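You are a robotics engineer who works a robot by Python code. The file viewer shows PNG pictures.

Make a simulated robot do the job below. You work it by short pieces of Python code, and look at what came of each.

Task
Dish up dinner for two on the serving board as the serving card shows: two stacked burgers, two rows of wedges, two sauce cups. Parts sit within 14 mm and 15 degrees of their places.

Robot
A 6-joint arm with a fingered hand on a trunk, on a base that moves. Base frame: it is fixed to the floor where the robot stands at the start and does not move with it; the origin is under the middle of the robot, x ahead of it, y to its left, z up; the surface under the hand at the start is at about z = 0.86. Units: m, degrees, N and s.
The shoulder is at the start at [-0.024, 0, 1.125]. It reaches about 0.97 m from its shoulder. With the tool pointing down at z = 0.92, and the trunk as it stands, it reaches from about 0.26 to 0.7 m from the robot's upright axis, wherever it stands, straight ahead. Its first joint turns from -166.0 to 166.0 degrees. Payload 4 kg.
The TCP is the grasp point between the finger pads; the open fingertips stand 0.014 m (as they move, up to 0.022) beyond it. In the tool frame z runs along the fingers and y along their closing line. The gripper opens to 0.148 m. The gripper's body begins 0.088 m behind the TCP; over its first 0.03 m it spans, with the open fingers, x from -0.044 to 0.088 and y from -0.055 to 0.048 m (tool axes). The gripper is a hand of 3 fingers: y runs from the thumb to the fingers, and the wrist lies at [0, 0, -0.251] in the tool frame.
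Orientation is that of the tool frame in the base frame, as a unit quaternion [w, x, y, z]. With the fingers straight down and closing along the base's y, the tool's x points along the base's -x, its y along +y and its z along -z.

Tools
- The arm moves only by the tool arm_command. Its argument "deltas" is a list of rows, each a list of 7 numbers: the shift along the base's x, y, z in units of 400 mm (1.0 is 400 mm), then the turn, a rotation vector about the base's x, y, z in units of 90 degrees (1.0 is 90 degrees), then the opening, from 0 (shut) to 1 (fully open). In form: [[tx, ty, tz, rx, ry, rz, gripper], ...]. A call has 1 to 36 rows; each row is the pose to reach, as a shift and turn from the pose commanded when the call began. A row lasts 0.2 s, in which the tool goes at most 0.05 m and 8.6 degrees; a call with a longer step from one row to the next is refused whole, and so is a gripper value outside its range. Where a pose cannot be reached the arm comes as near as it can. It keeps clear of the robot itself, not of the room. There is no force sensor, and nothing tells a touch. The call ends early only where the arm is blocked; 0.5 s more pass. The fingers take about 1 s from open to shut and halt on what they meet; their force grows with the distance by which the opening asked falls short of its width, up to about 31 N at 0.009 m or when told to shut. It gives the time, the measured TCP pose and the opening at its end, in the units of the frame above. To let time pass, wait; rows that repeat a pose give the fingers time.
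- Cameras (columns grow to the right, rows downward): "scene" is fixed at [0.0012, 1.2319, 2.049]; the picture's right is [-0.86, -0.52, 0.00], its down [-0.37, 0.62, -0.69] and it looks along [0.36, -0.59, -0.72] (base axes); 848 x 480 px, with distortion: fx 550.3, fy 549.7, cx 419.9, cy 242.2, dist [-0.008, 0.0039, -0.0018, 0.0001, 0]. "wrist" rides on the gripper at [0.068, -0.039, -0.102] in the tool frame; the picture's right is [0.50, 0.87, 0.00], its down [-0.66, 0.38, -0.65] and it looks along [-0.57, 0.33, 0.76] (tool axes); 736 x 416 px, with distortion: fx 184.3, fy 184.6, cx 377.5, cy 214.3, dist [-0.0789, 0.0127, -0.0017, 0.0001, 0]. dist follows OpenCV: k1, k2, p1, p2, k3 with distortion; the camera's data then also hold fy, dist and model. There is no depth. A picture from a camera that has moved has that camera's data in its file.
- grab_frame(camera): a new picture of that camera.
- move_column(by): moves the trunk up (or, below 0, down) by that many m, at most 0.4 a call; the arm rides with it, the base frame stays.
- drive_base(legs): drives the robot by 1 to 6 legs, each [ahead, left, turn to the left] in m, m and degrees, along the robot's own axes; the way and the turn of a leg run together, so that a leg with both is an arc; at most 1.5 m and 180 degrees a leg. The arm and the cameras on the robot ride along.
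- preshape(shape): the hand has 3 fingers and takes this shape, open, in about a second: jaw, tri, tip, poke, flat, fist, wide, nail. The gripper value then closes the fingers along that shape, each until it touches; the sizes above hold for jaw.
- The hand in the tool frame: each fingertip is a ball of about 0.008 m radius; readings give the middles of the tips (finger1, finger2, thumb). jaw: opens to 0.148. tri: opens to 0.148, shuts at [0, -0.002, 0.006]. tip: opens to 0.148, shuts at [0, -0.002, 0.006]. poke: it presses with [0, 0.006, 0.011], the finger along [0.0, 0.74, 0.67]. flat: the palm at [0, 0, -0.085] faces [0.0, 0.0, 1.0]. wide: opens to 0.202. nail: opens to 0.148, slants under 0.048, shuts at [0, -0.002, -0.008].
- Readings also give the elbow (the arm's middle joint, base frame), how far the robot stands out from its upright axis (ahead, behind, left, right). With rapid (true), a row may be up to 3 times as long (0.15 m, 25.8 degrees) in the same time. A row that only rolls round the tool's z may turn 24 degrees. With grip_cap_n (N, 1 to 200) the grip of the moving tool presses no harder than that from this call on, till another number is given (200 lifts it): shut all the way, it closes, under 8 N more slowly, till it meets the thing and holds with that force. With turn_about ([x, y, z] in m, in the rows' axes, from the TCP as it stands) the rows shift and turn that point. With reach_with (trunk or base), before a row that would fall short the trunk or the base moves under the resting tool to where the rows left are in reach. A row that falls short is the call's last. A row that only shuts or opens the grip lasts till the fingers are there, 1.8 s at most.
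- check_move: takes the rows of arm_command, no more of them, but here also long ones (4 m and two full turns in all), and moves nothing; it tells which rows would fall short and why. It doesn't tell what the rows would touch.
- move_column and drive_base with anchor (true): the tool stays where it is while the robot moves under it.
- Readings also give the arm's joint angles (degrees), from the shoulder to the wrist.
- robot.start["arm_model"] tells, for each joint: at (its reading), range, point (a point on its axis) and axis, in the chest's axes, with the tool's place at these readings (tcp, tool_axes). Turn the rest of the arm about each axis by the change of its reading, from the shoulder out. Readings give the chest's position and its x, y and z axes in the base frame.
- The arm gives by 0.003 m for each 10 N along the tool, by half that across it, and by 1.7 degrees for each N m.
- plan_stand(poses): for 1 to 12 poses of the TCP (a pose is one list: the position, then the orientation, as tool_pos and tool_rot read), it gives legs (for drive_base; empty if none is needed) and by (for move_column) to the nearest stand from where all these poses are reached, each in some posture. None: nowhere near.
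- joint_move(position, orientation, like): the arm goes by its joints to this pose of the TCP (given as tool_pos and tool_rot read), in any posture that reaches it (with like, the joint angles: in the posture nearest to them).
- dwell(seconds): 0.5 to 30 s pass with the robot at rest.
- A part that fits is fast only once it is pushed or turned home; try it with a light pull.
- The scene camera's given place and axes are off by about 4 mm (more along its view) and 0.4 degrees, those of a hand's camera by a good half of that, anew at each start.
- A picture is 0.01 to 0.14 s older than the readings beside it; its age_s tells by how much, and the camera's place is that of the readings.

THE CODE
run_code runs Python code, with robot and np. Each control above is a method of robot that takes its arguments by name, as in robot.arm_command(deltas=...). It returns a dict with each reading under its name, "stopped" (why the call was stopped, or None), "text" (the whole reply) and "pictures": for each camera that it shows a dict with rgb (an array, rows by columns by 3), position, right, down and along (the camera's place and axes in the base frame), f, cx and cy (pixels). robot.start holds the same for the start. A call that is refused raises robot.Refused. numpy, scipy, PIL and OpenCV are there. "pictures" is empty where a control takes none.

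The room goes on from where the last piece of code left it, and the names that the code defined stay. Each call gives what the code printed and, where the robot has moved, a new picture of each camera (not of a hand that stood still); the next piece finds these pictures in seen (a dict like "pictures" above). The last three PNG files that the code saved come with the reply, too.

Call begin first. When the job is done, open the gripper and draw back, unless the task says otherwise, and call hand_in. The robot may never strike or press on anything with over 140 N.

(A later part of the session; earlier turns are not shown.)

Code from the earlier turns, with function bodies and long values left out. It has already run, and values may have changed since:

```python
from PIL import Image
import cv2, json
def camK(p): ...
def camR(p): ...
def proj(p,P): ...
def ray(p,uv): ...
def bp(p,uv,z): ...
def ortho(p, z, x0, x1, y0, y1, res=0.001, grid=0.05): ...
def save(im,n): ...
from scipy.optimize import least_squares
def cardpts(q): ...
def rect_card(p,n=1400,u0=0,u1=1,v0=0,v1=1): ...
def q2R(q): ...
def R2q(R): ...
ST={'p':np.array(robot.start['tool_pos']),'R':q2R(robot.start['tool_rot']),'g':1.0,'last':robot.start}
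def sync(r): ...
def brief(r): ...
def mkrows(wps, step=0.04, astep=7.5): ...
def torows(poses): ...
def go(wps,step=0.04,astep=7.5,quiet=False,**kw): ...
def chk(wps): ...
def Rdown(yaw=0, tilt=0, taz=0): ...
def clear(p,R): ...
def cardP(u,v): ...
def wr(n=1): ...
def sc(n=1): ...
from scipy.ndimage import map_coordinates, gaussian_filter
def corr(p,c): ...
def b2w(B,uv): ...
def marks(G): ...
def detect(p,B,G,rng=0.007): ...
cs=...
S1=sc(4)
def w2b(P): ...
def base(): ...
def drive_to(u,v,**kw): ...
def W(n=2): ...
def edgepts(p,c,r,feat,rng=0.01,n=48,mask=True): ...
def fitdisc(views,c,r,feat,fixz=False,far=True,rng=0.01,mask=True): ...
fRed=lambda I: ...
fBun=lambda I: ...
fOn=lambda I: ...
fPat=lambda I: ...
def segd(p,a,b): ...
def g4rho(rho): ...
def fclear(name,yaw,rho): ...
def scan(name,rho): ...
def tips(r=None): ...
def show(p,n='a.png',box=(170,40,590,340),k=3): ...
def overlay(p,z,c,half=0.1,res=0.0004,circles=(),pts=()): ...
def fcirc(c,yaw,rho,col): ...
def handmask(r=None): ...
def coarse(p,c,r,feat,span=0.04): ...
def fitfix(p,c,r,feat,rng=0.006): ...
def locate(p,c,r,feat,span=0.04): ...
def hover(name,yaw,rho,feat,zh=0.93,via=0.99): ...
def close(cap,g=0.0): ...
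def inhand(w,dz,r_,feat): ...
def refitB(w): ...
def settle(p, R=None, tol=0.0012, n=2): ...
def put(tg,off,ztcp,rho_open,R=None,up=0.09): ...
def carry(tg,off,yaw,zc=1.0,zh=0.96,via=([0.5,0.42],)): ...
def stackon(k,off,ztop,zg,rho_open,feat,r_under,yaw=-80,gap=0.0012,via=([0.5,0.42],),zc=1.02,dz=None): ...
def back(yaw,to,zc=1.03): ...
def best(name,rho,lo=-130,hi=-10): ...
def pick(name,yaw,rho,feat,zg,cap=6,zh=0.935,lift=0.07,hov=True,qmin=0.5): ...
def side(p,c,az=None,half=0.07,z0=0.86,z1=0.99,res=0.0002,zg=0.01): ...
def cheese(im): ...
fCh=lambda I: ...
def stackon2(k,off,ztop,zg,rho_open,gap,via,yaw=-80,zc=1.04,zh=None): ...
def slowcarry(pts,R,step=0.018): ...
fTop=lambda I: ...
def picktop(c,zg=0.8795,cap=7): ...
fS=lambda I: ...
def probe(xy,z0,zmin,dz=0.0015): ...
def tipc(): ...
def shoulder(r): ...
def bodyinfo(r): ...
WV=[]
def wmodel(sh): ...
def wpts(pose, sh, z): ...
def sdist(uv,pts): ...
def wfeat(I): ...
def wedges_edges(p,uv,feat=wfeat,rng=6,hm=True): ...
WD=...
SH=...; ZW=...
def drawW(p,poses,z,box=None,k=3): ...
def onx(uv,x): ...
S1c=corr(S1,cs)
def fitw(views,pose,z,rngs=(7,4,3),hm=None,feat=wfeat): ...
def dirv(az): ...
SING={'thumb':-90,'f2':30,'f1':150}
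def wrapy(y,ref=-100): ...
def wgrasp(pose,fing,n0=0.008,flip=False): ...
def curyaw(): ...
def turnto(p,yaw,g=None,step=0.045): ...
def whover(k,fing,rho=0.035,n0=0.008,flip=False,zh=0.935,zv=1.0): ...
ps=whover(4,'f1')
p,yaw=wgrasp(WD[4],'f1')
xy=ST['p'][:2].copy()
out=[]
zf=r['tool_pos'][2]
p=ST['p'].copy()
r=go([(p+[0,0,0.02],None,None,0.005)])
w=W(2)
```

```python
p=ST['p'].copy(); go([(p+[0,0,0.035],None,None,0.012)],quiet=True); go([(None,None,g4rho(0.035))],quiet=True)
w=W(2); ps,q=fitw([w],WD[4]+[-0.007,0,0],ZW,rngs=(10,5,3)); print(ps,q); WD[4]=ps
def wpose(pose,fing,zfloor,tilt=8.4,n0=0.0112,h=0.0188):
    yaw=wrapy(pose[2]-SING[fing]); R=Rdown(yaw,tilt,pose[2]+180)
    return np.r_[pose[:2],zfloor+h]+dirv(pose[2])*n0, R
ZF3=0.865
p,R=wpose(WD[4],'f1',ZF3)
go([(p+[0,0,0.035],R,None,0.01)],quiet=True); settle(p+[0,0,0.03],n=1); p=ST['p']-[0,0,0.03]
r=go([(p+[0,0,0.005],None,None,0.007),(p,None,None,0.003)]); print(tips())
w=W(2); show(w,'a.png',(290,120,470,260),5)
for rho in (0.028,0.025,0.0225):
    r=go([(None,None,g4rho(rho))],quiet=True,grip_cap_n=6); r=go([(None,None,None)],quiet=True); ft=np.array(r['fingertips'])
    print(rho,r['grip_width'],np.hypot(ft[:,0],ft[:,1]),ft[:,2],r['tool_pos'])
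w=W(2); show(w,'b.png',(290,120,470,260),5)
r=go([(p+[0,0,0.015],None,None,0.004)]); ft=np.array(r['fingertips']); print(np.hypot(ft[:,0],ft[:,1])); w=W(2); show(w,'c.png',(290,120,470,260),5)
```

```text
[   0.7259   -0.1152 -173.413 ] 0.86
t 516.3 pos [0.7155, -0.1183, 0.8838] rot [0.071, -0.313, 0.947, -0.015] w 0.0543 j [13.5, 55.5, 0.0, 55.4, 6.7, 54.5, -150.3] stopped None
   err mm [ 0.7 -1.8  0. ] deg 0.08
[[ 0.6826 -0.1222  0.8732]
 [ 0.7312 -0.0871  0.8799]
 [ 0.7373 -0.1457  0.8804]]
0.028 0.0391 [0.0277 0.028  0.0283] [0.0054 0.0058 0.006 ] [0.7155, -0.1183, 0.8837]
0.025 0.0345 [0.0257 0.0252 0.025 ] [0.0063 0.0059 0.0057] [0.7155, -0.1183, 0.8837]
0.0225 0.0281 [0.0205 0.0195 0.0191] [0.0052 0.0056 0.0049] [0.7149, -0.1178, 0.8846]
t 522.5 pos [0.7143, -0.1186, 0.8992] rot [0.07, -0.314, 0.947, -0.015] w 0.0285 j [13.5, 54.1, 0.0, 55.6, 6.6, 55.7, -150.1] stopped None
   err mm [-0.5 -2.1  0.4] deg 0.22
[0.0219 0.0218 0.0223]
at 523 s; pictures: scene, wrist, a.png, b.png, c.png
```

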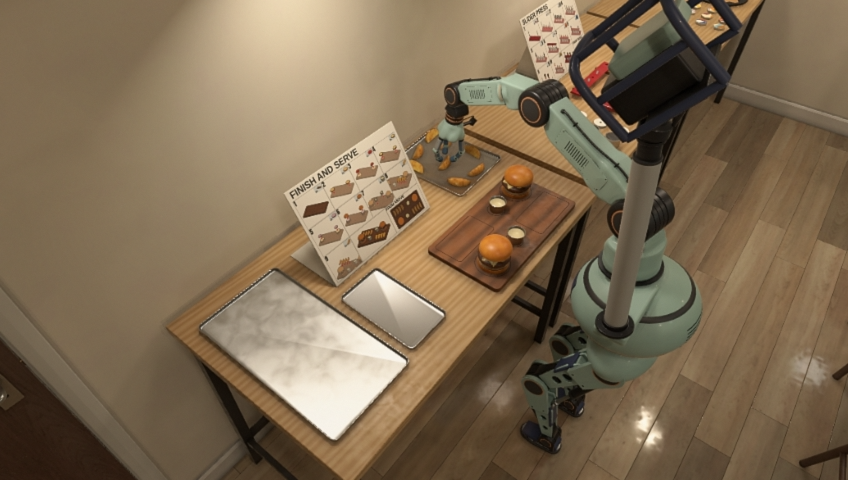

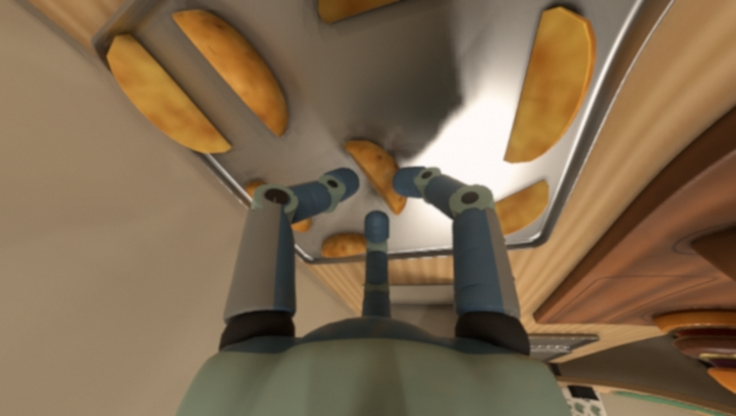

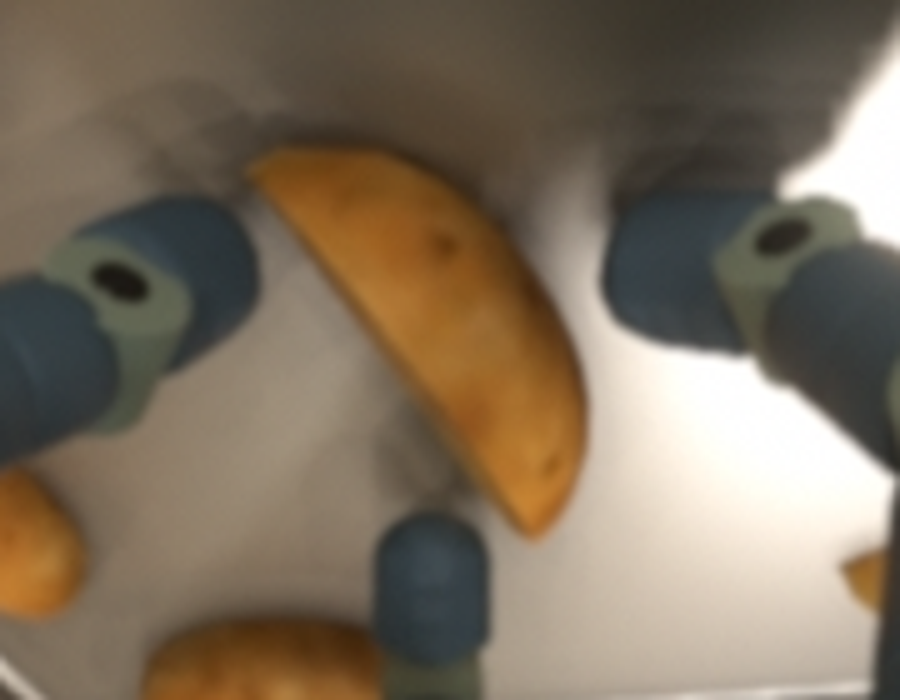

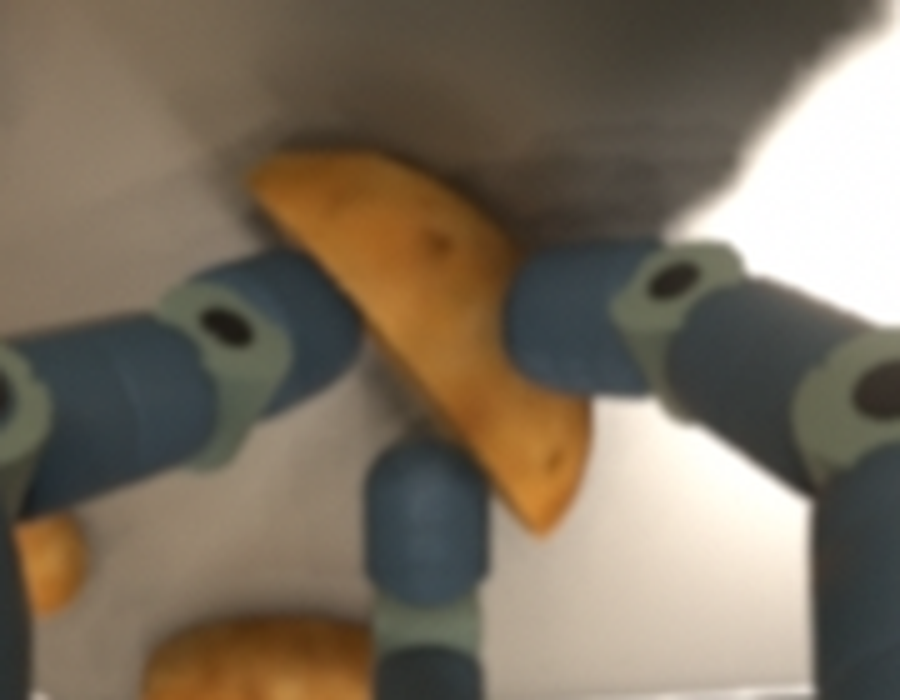

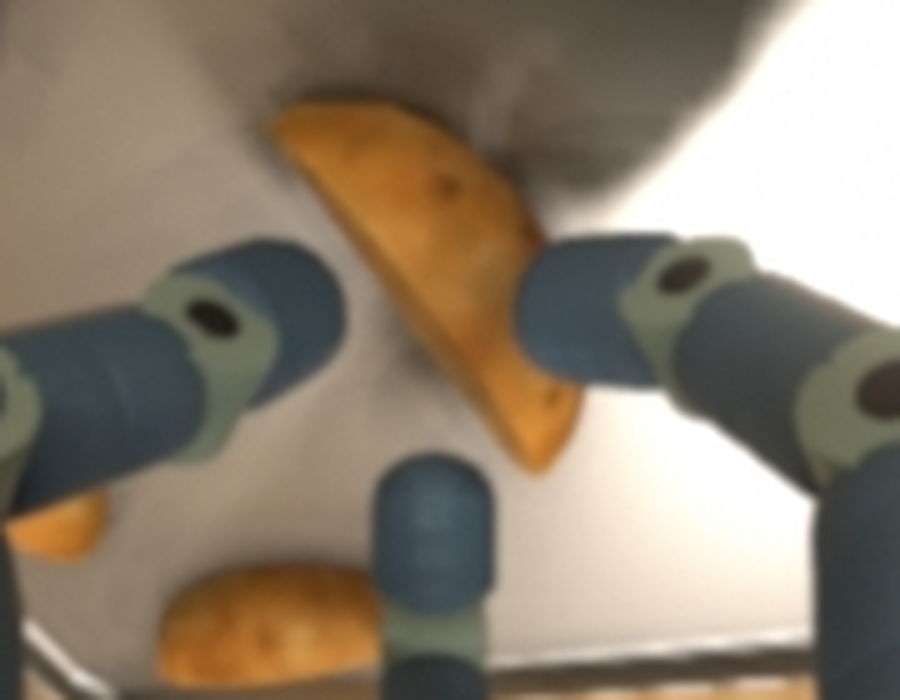

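```python
def rhos(r=None):
    ft=np.array((r or ST['last'])['fingertips']); return np.hypot(ft[:,0],ft[:,1])
go([(None,None,g4rho(0.032))],quiet=True)
r=go([(p+[0,0,0.005],None,None,0.007),(p,None,None,0.003)],quiet=True)
r=go([(None,None,g4rho(0.016))],quiet=True,grip_cap_n=6)
for i in range(3):
    r=go([(None,None,None),(None,None,None)],quiet=True); print(r['grip_width'],rhos(),np.array(r['fingertips'])[:,2],r['tool_pos'])
w=W(2); show(w,'b.png',(290,120,470,260),5)
r=go([(p+[0,0,0.015],None,None,0.004)]); print(rhos()); w=W(2); show(w,'c.png',(290,120,470,260),5)
```

```text
0.021 [0.0196 0.0137 0.0156] [0.0061 0.0039 0.0045] [0.7139, -0.1173, 0.8866]
0.021 [0.0196 0.0137 0.0156] [0.0061 0.0039 0.0045] [0.7139, -0.1173, 0.8866]
0.021 [0.0196 0.0137 0.0156] [0.0061 0.0039 0.0045] [0.7139, -0.1173, 0.8866]
t 528.2 pos [0.7142, -0.1174, 0.8986] rot [0.071, -0.313, 0.947, -0.015] w 0.0161 j [13.5, 54.1, 0.0, 55.6, 6.6, 55.6, -150.2] stopped None
   err mm [-0.6 -0.9 -0.2] deg 0.08
[0.0151 0.0154 0.0144]
at 528 s; pictures: scene, wrist, b.png, c.png
```

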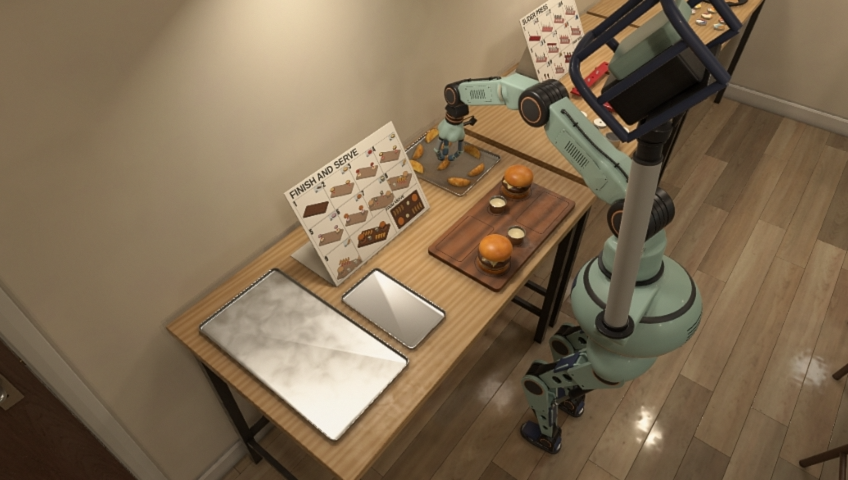

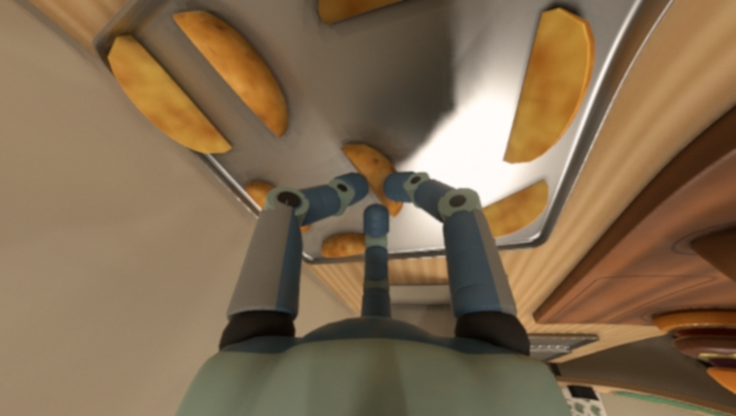

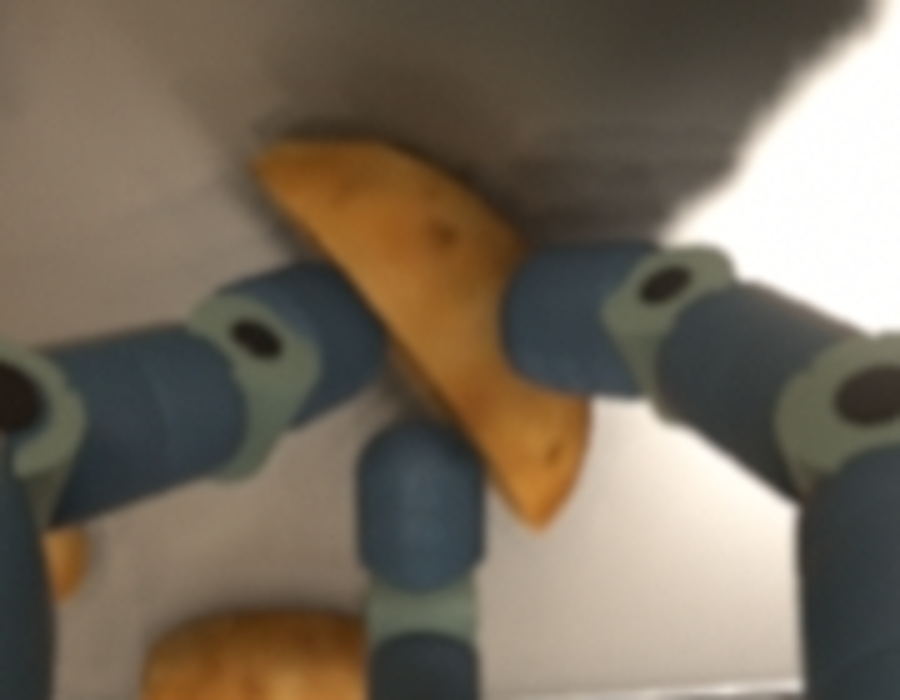

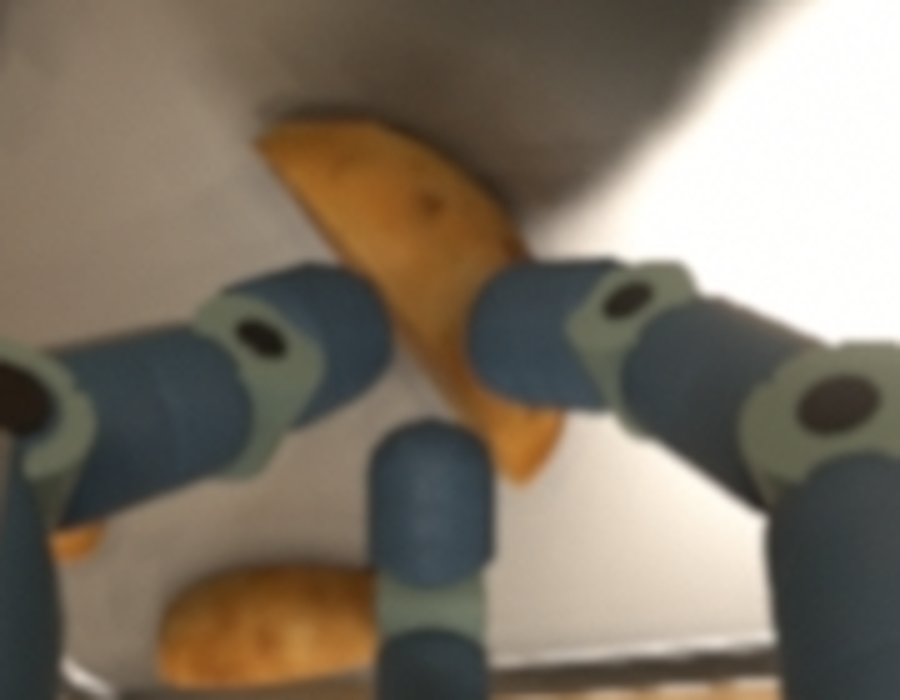

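```python
go([(None,None,g4rho(0.032))],quiet=True)
go([([0.70,-0.115,0.97],Rdown(-37),None)],astep=8.4,quiet=True)
r=robot.preshape(shape='nail'); ST['g']=1.0; ST['last']=r; print(r['text'])
ims=[]
for g in (0.5,0.36,0.32,0.27,0.22,0.17,0.12,0.06,0.0):
    r=go([(None,None,g)],quiet=True); r=go([(None,None,g)],quiet=True); print(g,r['grip_width'],r['fingertips'])
    if g in (0.36,0.27,0.17,0.0): ims.append(np.array(Image.fromarray(wr(1)['rgb']).crop((220,120,540,330)).resize((800,525),Image.LANCZOS)))
save(np.vstack([np.hstack(ims[:2]),np.hstack(ims[2:])]),'a.png')
```

```text
time: 532.1
tool_pos: [0.6993, -0.1167, 0.9707]
tool_rot: [-0.001, 0.317, 0.948, -0.001]
grip_width: 0.1385
shape: nail
fingertips: [[0.07, 0.0413, 0.0058], [-0.0701, 0.04, 0.0064], [0.0001, -0.0802, 0.0057]]
joint angles: [12.6, 54.0, 0.0, 43.1, 1.6, 75.6, -72.9]
elbow: [0.377, -0.0015, 1.2709]
trunk travel left (down, up): [-0.275, 0.042]
robot x, y, heading: [0.0704, 0.1097, -6.9]
stands out: [0.74, 0.278, 0.34, 0.26]
chest position: [0.018, 0.1133, 1.1295]
chest axes: [[0.9841, -0.1184, -0.1322], [0.1195, 0.9928, 0.0], [0.1313, -0.0158, 0.9912]]
0.5 0.0735 [[0.0392, 0.0218, 0.0064], [-0.0395, 0.0216, 0.0055], [0.0002, -0.045, 0.0064]]
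0.36 0.0532 [[0.03, 0.0182, -0.0055], [-0.0302, 0.0175, -0.0054], [0.0008, -0.0359, -0.0054]]
0.32 0.048 [[0.0283, 0.0162, -0.0084], [-0.027, 0.016, -0.0083], [-0.0003, -0.0308, -0.0081]]
0.27 0.0387 [[0.0252, 0.0143, -0.0078], [-0.0241, 0.0137, -0.0077], [-0.0001, -0.0288, -0.0082]]
0.22 0.0323 [[0.021, 0.0128, -0.0089], [-0.0215, 0.0119, -0.0081], [0.0004, -0.0237, -0.0076]]
0.17 0.0248 [[0.0183, 0.0096, -0.0084], [-0.0173, 0.0093, -0.0082], [0.0006, -0.0217, -0.0077]]
0.12 0.0174 [[0.0137, 0.0084, -0.008], [-0.0151, 0.0077, -0.0074], [0.0004, -0.017, -0.0081]]
0.06 0.0098 [[0.0117, 0.0063, -0.0078], [-0.0108, 0.0061, -0.008], [-0.0004, -0.0135, -0.0076]]
0.0 0.0 [[0.0073, 0.0043, -0.0081], [-0.0075, 0.004, -0.0083], [0.0002, -0.007, -0.0077]]
at 547 s; pictures: scene, wrist, a.png
```

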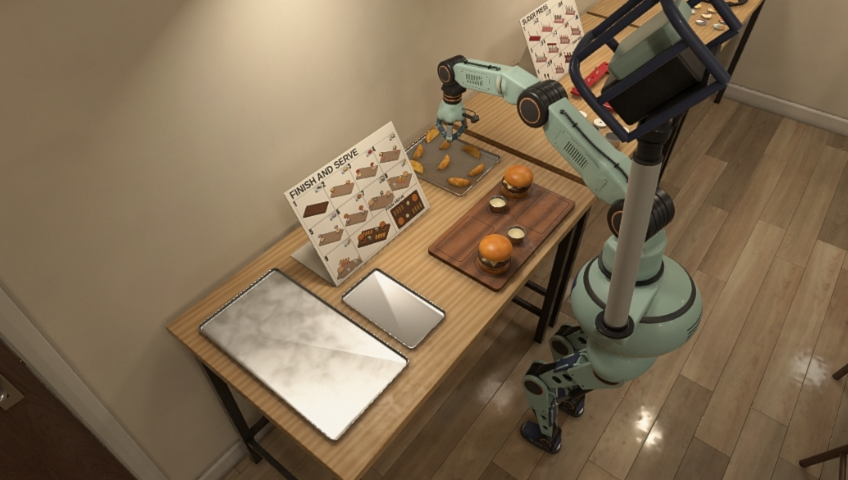

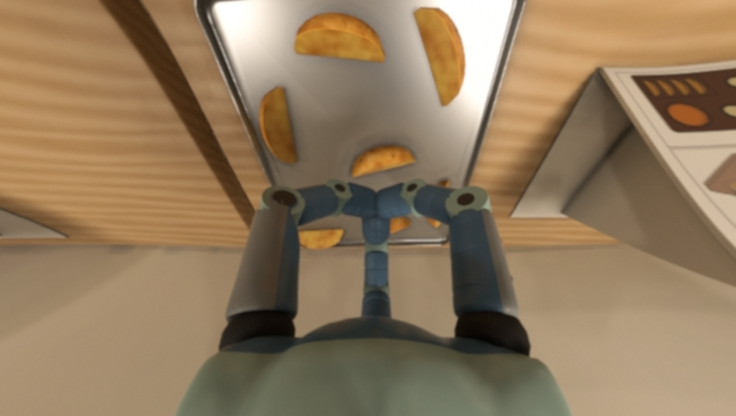

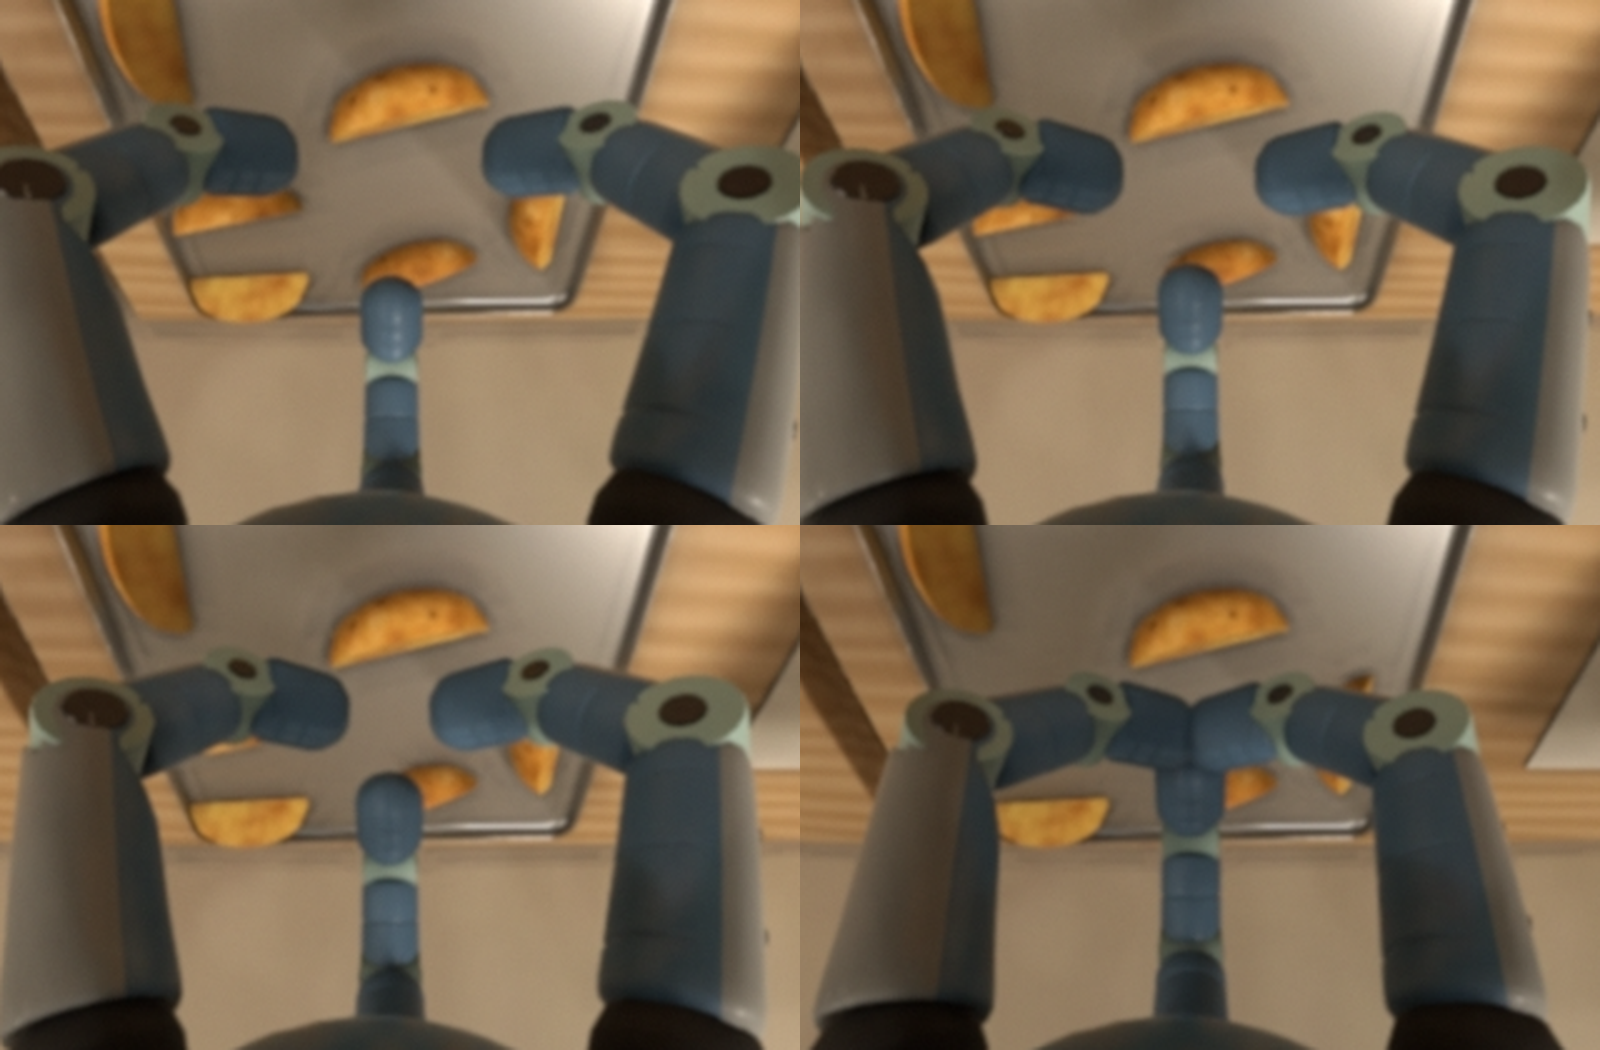

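```python
go([(None,None,0.325)],quiet=True)
p,yaw=wgrasp(WD[4],'f1',0.008)
turnto([p[0],p[1],0.95],yaw); go([([p[0],p[1],0.915],None,None,0.015)],quiet=True)
w=W(2); ps,q=fitw([w],WD[4],ZW,rngs=(10,5,3)); print(ps,q); WD[4]=ps
p,yaw=wgrasp(WD[4],'f1',0.008)
go([([p[0],p[1],0.9],Rdown(yaw),None,0.01)],quiet=True); settle([p[0],p[1],0.897],n=1); xy=ST['p'][:2].copy()
go([([xy[0],xy[1],0.874],None,None,0.007)],quiet=True)
out=[]
for z in np.arange(0.872,0.86,-0.0015):
    r=go([([xy[0],xy[1],z],None,None)],quiet=True); out.append((round(float(z),4),r['tool_pos'][2]))
    if r['tool_pos'][2]-z>0.0025: break
print(out); print(rhos(),np.array(r['fingertips'])[:,2]); w=W(2); show(w,'a.png',(290,120,470,260),5)
r=close(5); w=W(2); show(w,'b.png',(290,120,470,260),5)
p=ST['p'].copy(); r=go([(p+[0,0,0.024],None,None,0.008)]); print(rhos(),np.array(r['fingertips'])[:,2]); w=W(2); show(w,'c.png',(290,120,470,260),5)
```

```text
[   0.73     -0.1126 -172.1997] 0.94
[(0.872, 0.8722), (0.8705, 0.8711), (0.869, 0.8703), (0.8675, 0.8686), (0.866, 0.865), (0.8645, 0.864), (0.863, 0.8638), (0.8615, 0.8637), (0.86, 0.8635)]
[0.0321 0.0309 0.032 ] [-0.0081 -0.0084 -0.0086]
closed t 560.6 w 0.0369 rho [0.0279 0.0236 0.0244] tipz [-0.0092 -0.0097 -0.0089] pos [0.7221, -0.1134, 0.8616]
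t 561.7 pos [0.7233, -0.1126, 0.8848] rot [0.0, -0.324, 0.946, -0.001] w 0.0242 j [11.5, 66.0, 0.0, 32.8, 1.4, 73.8, -146.3] stopped None
   err mm [ 0.6 -0.6  0.8] deg 0.12
[0.0198 0.019  0.0185] [-0.0079 -0.0082 -0.0081]
at 562 s; pictures: scene, wrist, a.png, b.png, c.png
```

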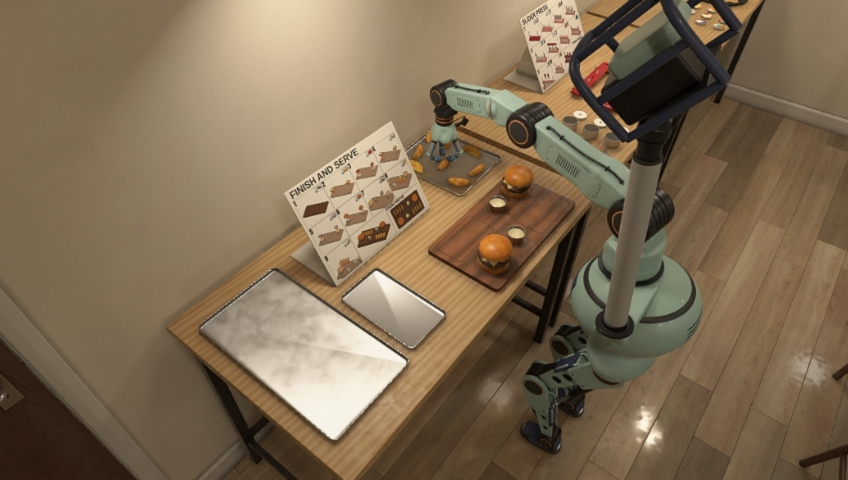

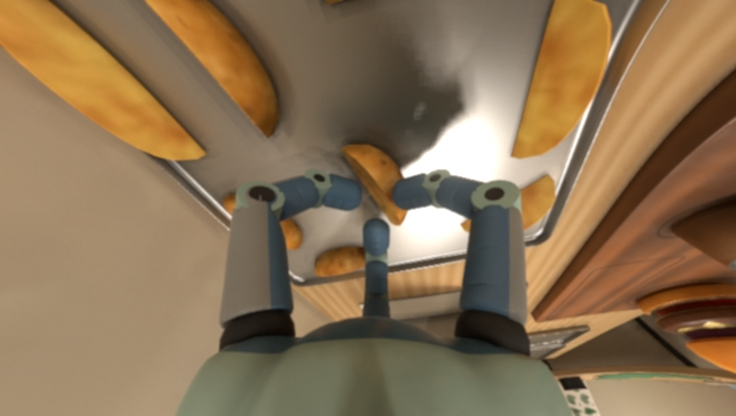

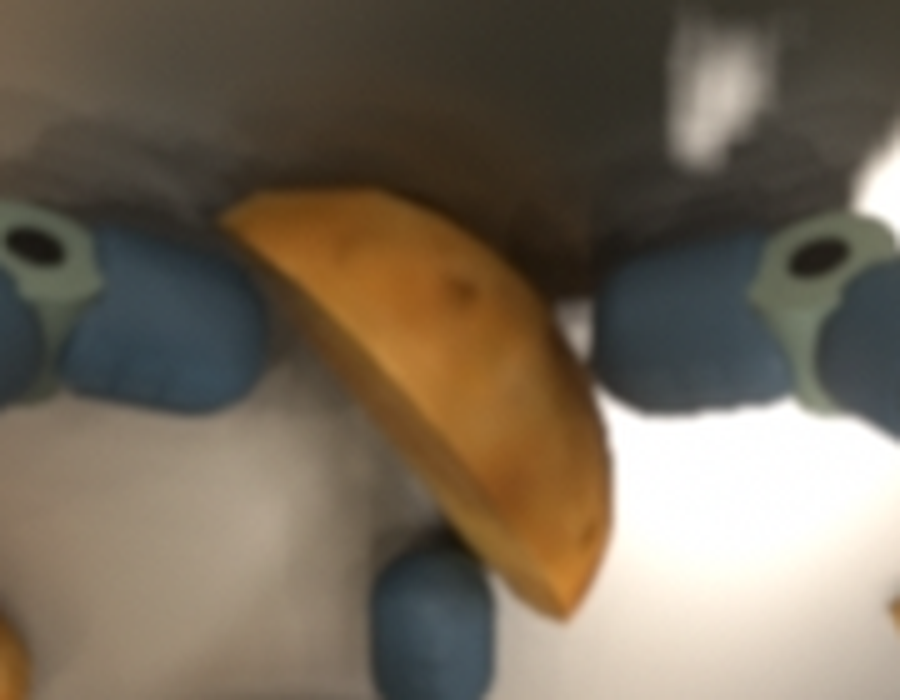

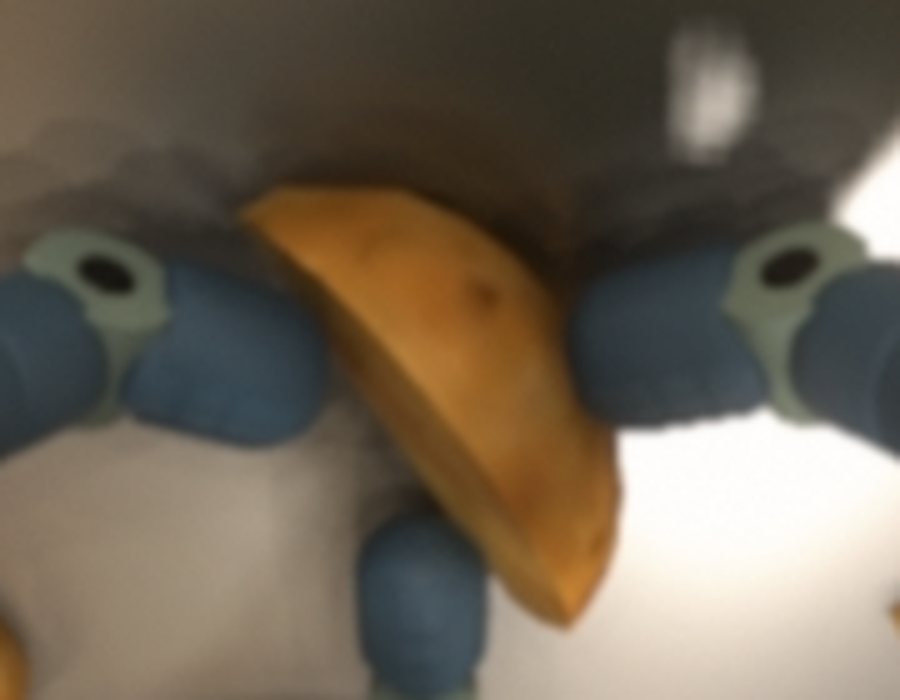

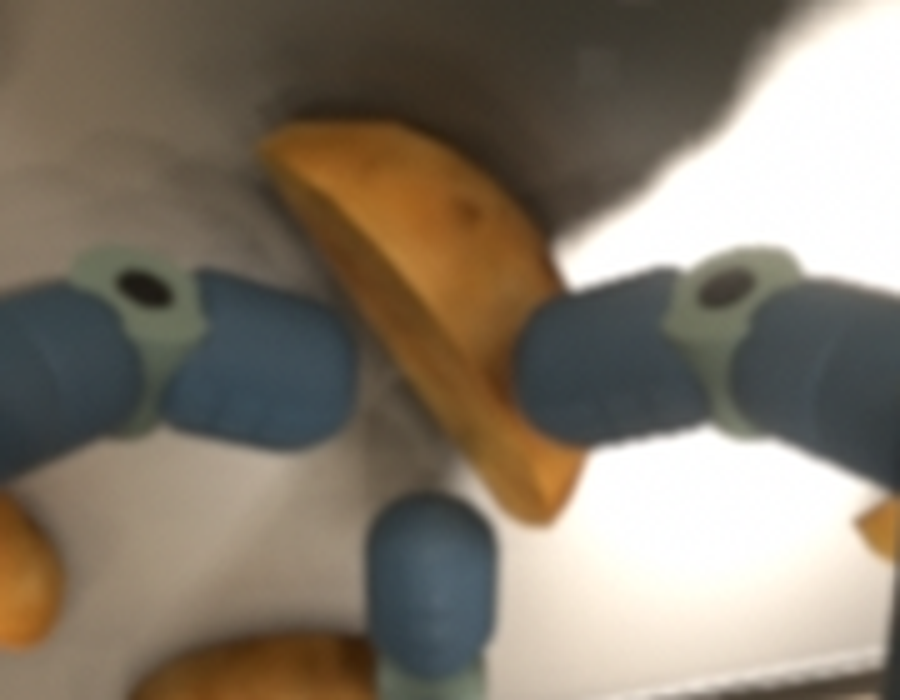

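```python
def trial(k,fing,flip=False,n0=0.008,gopen=0.325,zdown=0.8638,cap=5,gclose=0.0,wait=4,lift=0.02,lstep=0.004,tilt=0,s0=0.0,zh=0.91):
    go([(None,None,gopen)],quiet=True)
    if ST['p'][2]<zh: go([(np.r_[ST['p'][:2],zh],None,None,0.012)],quiet=True)
    p,yaw=wgrasp(WD[k],fing,n0,flip)
    turnto([p[0],p[1],zh+0.008],yaw)
    w=W(1); ps,q=fitw([w],WD[k],ZW,rngs=(12,6,3)); print('pose',ps,q)
    if q<0.6: show(w); raise RuntimeError('bad fit')
    WD[k]=ps; p,yaw=wgrasp(ps,fing,n0,flip); p=p+dirv(ps[2]-90)*s0
    R=Rdown(yaw,tilt,ps[2]+180)
    go([([p[0],p[1],zdown+0.035],R,None,0.01)],quiet=True); settle([p[0],p[1],zdown+0.032],n=1); xy=ST['p'][:2].copy()
    r=go([([xy[0],xy[1],zdown+0.005],None,None,0.008),([xy[0],xy[1],zdown],None,None,0.003)],quiet=True); print('down',r['tool_pos'],rhos())
    r=go([(None,None,gclose)],quiet=True,grip_cap_n=cap); print(' t',r['time'],r['grip_width'],rhos(),np.array(r['fingertips'])[:,2],r['tool_pos'][2])
    for i in range(wait):
        r=go([(None,None,None)]*3,quiet=True); print(' t',r['time'],r['grip_width'],rhos(),np.array(r['fingertips'])[:,2],r['tool_pos'][2])
    wa=wr(1)
    p=ST['p'].copy()
    for dz in (0.005,lift):
        r=go([(p+[0,0,dz],None,None,lstep)],quiet=True); print(' up',dz,r['grip_width'],rhos(),np.array(r['fingertips'])[:,2],r['tool_pos'][2])
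    r=go([(None,None,None)]*5,quiet=True); print(' hold',r['grip_width'],rhos())
    wb=wr(1)
    save(np.hstack([np.array(Image.fromarray(v['rgb']).crop((290,120,470,260)).resize((720,560),Image.LANCZOS)) for v in (wa,wb)]),'a.png')
trial(4,'f1')
```

```text
pose [   0.7357   -0.1112 -175.3127] 0.9
down [0.7264, -0.1127, 0.8642] [0.0318 0.0325 0.0318]
 t 569.2 0.0322 [0.0289 0.0215 0.0219] [-0.007  -0.0086 -0.0077] 0.8644
 t 570.3 0.0204 [0.0321 0.0106 0.0129] [-0.0066 -0.0078 -0.0078] 0.8649
 t 571.3 0.0122 [0.0343 0.0077 0.0084] [-0.0071 -0.008  -0.0078] 0.8647
 t 572.0 0.0123 [0.0343 0.0077 0.0084] [-0.0071 -0.008  -0.0078] 0.8647
 t 572.7 0.0123 [0.0343 0.0077 0.0084] [-0.0071 -0.008  -0.0078] 0.8647
 up 0.005 0.0121 [0.031  0.0057 0.0084] [-0.0072 -0.0087 -0.0078] 0.8691
 up 0.02 0.0026 [0.0221 0.0081 0.0065] [-0.0083 -0.0067 -0.0067] 0.8857
 hold 0.0008 [0.0175 0.0068 0.0047]
at 576 s; pictures: scene, wrist, a.png
```

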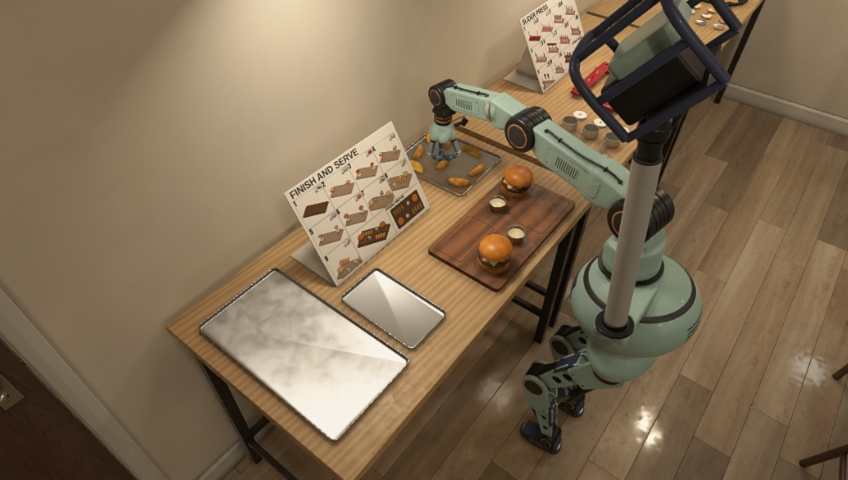

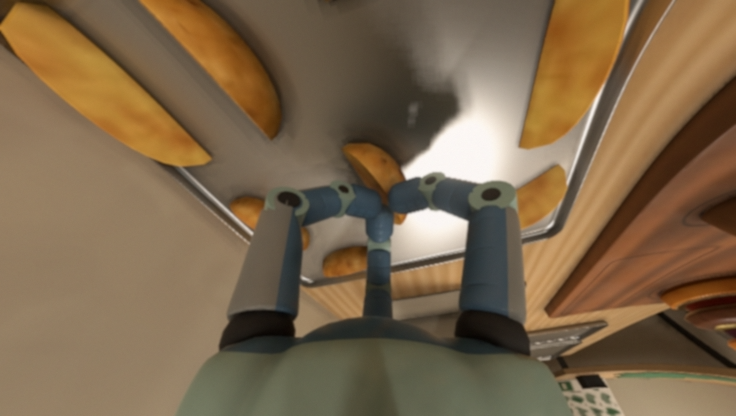

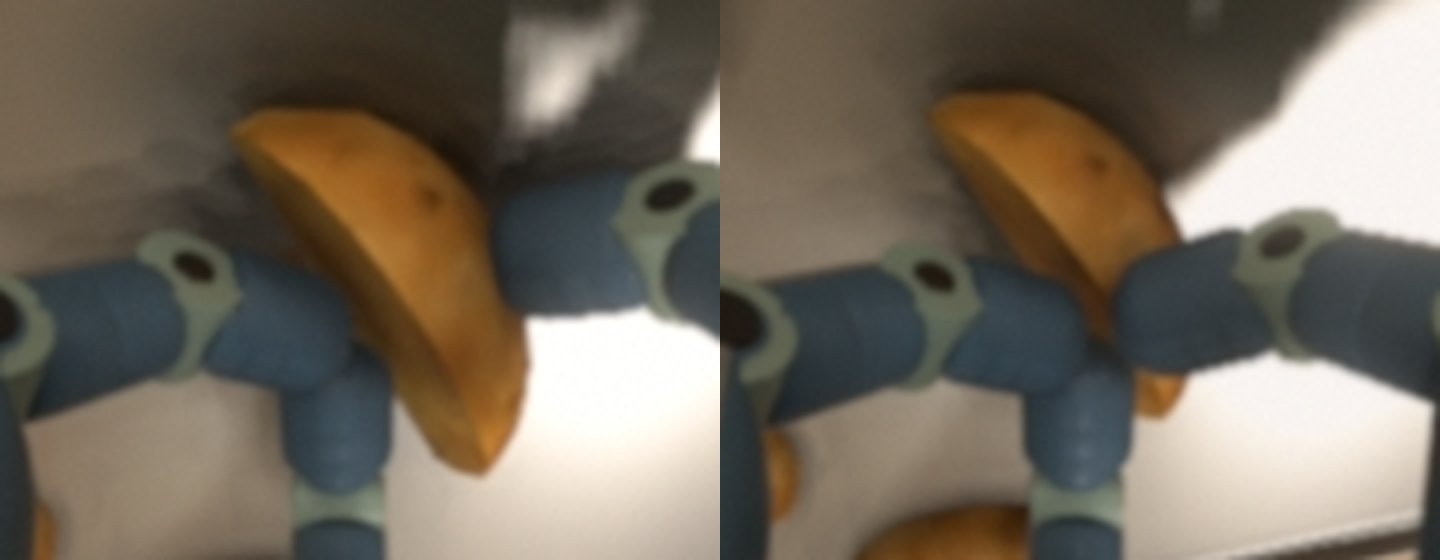

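```python
WD[4]=WD[4]+np.r_[dirv(WD[4][2])[:2]*0.006,0]
go([(None,None,0.325)],quiet=True); go([(np.r_[ST['p'][:2],0.93],None,None,0.012)],quiet=True)
print(wgrasp(WD[4],'thumb',0.02,True))
trial(4,'thumb',flip=True,n0=0.019,zh=0.925)
```

```text
(array([ 0.7098, -0.1133,  0.    ]), np.float64(-265.3127339703709))
Traceback (most recent call last):
  File "code72", line 7, in trial
    w=W(1); ps,q=fitw([w],WD[k],ZW,rngs=(12,6,3)); print('pose',ps,q)
                 ~~~~^^^^^^^^^^^^^^^^^^^^^^^^^^^^
  File "code66", line 10, in fitw
    s=least_squares(f,pose,loss='cauchy',f_scale=0.7,x_scale=[0.001,0.001,1],max_nfev=20); pose=s.x
  File "code66", line 9, in <lambda>
    f=lambda x:np.concatenate([sdist(proj(v,wpts(x,SH,z)),e) for v,e in zip(views,E)])
                               ~~~~~^^^^^^^^^^^^^^^^^^^^^^^^
  File "code63", line 15, in sdist
    h=ConvexHull(uv); return (pts@h.equations[:,:2].T+h.equations[:,2]).max(1)
scipy.spatial._qhull.QhullError: QH6421 qhull internal error (qh_maxsimplex): qh.MAXwidth required for qh_maxsimplex.  Used to estimate determinate

While executing:  | qhull i Qt
Options selected for Qhull 2020.2.r 2020/08/31:
  run-id 931172326  incidence  Qtriangulate  _pre-merge  _zero-centrum
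  _max-width  0  Error-roundoff 8.6e-12  _one-merge 4.3e-11
  _near-inside 2.1e-10  Visible-distance 1.7e-11  U-max-coplanar 1.7e-11
  Width-outside 3.4e-11  _wide-facet 1e-10  _maxoutside 5.1e-11

A Qhull internal error has occurred.  Please send the input and output to
qhull_bug@qhull.org. If you can duplicate the error with logging ('T4z'), please
include the log file.
at 587 s; pictures: scene, wrist
```

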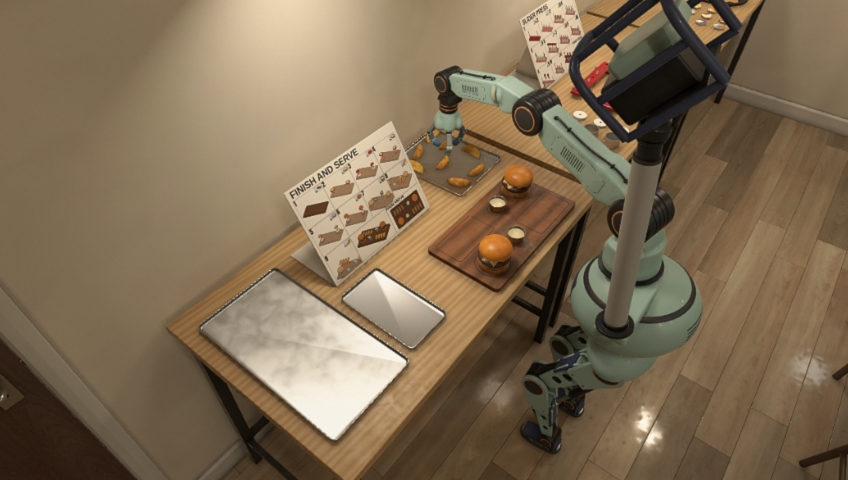

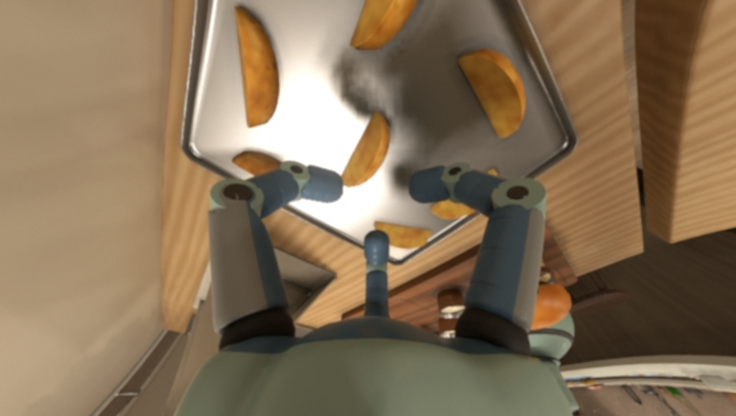

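```python
def coarsew(p,pose,z,span=0.016,feat=wfeat):
    F=gaussian_filter(feat(p['rgb']),0.7); best_=(-9,None)
    for da in (-16,-8,0,8,16):
        for dx in np.arange(-span,span+1e-6,0.004):
            for dy in np.arange(-span,span+1e-6,0.004):
                ps=np.array(pose)+[dx,dy,da]; uv=proj(p,wpts(ps,SH,z)); 
                hu=cv2.convexHull(uv.astype(np.float32))[:,0]; c=hu.mean(0)
                hu=np.vstack([hu,hu[:1]]); L=np.r_[0,np.cumsum(np.linalg.norm(np.diff(hu,axis=0),axis=1))]; s=np.linspace(0,L[-1],40,endpoint=False)
                Q=np.stack([np.interp(s,L,hu[:,0]),np.interp(s,L,hu[:,1])],1); Tn=np.roll(Q,-1,0)-np.roll(Q,1,0); N=np.stack([Tn[:,1],-Tn[:,0]],1); N/=np.linalg.norm(N,axis=1,keepdims=True)+1e-9
                N*=np.sign(((Q-c)*N).sum())
                sc_=np.clip(map_coordinates(F,(Q-3*N)[:,::-1].T,order=1)-map_coordinates(F,(Q+3*N)[:,::-1].T,order=1),-0.1,0.35).mean()
                if sc_>best_[0]: best_=(sc_,ps)
    return best_[1]
def fitw(views,pose,z,rngs=(5,4,3),hm=None,feat=wfeat,span=0.016):
    pose=np.array(pose,float)
    if span: pose=coarsew(views[0],pose,z,span,feat)
    for rng in (5,4,3):
        E=[wedges_edges(v,proj(v,wpts(pose,SH,z)),feat,rng=rng,hm=hm) for v in views]
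        f=lambda d:np.concatenate([sdist(proj(v,wpts(pose+d*[0.001,0.001,1],SH,z)),e) for v,e in zip(views,E)])
        s=least_squares(f,np.full(3,0.01),bounds=([-8,-8,-12],[8,8,12]),loss='cauchy',f_scale=0.7,max_nfev=30,diff_step=None); pose=pose+s.x*[0.001,0.001,1]
    return pose,float((abs(s.fun)<1.2).sum()/(50*len(views)))
print(ST['last']['joint angles'])
trial(4,'thumb',flip=True,n0=0.019,zh=0.925)
```

```text
[12.1, 58.8, 0.0, 39.4, 1.7, 74.4, 156.2]
pose [   0.7339   -0.1122 -175.2084] 0.92
down [0.7155, -0.1132, 0.8644] [0.0328 0.0313 0.0311]
 t 592.4 0.0316 [0.0217 0.0222 0.024 ] [-0.0089 -0.0094 -0.0093] 0.8659
 t 593.1 0.0306 [0.0214 0.0222 0.024 ] [-0.0081 -0.0094 -0.0093] 0.8661
 t 593.8 0.0308 [0.0214 0.0222 0.0236] [-0.0081 -0.0094 -0.0085] 0.8662
 t 594.5 0.0308 [0.0214 0.0222 0.0236] [-0.0081 -0.0094 -0.0085] 0.8662
 t 595.2 0.0308 [0.0214 0.0222 0.0236] [-0.0081 -0.0094 -0.0085] 0.8662
 up 0.005 0.0288 [0.0197 0.0199 0.0217] [-0.0086 -0.0095 -0.0088] 0.8703
 up 0.02 0.0117 [0.0137 0.0127 0.0133] [-0.0087 -0.0078 -0.0081] 0.8838
 hold 0.0035 [0.0076 0.0056 0.0098]
at 599 s; pictures: scene, wrist, a.png
```

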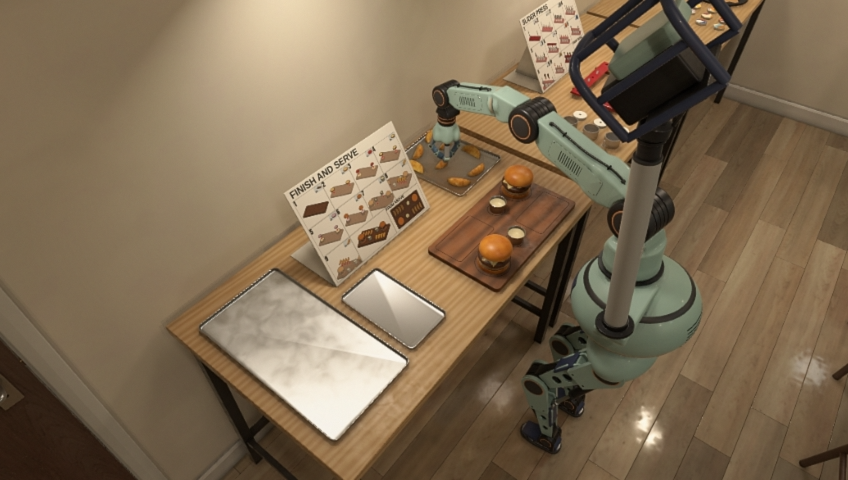

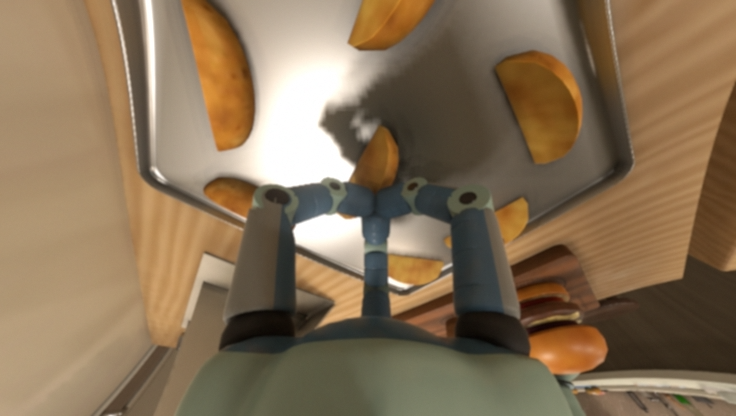

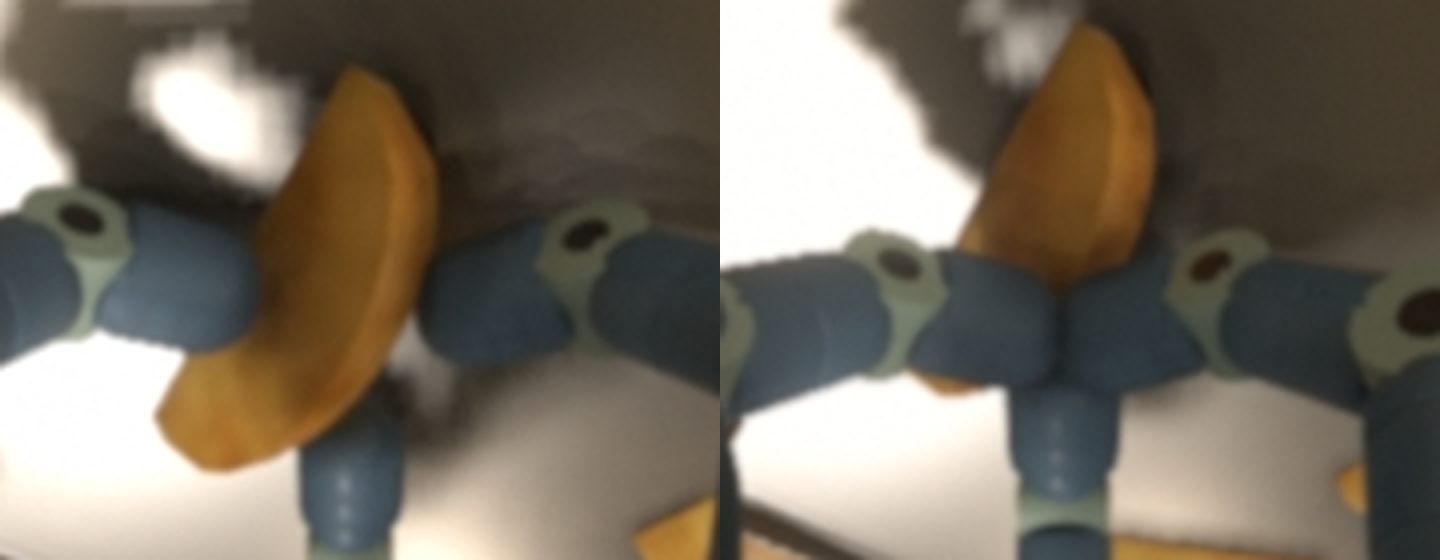

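```python
trial(4,'thumb',flip=True,n0=0.0195,zh=0.925,tilt=11,zdown=0.8665,cap=2.5,wait=3)
```

```text
pose [   0.7362   -0.1137 -174.8334] 0.9
down [0.716, -0.1168, 0.8667] [0.0318 0.0331 0.032 ]
 t 606.6 0.0281 [0.0209 0.0221 0.0227] [-0.0091 -0.0081 -0.0077] 0.8665
 t 607.3 0.028 [0.0198 0.0221 0.0227] [-0.0092 -0.0081 -0.0077] 0.8665
 t 608.0 0.028 [0.0198 0.0221 0.0227] [-0.0092 -0.0081 -0.0077] 0.8665
 t 608.7 0.028 [0.0198 0.0221 0.0227] [-0.0092 -0.0081 -0.0077] 0.8665
 up 0.005 0.026 [0.0183 0.0192 0.0208] [-0.0086 -0.0095 -0.0091] 0.8718
 up 0.02 0.0046 [0.0096 0.0105 0.0104] [-0.0076 -0.008  -0.0082] 0.888
 hold 0.0 [0.0071 0.0082 0.0072]
at 612 s; pictures: scene, wrist, a.png
```

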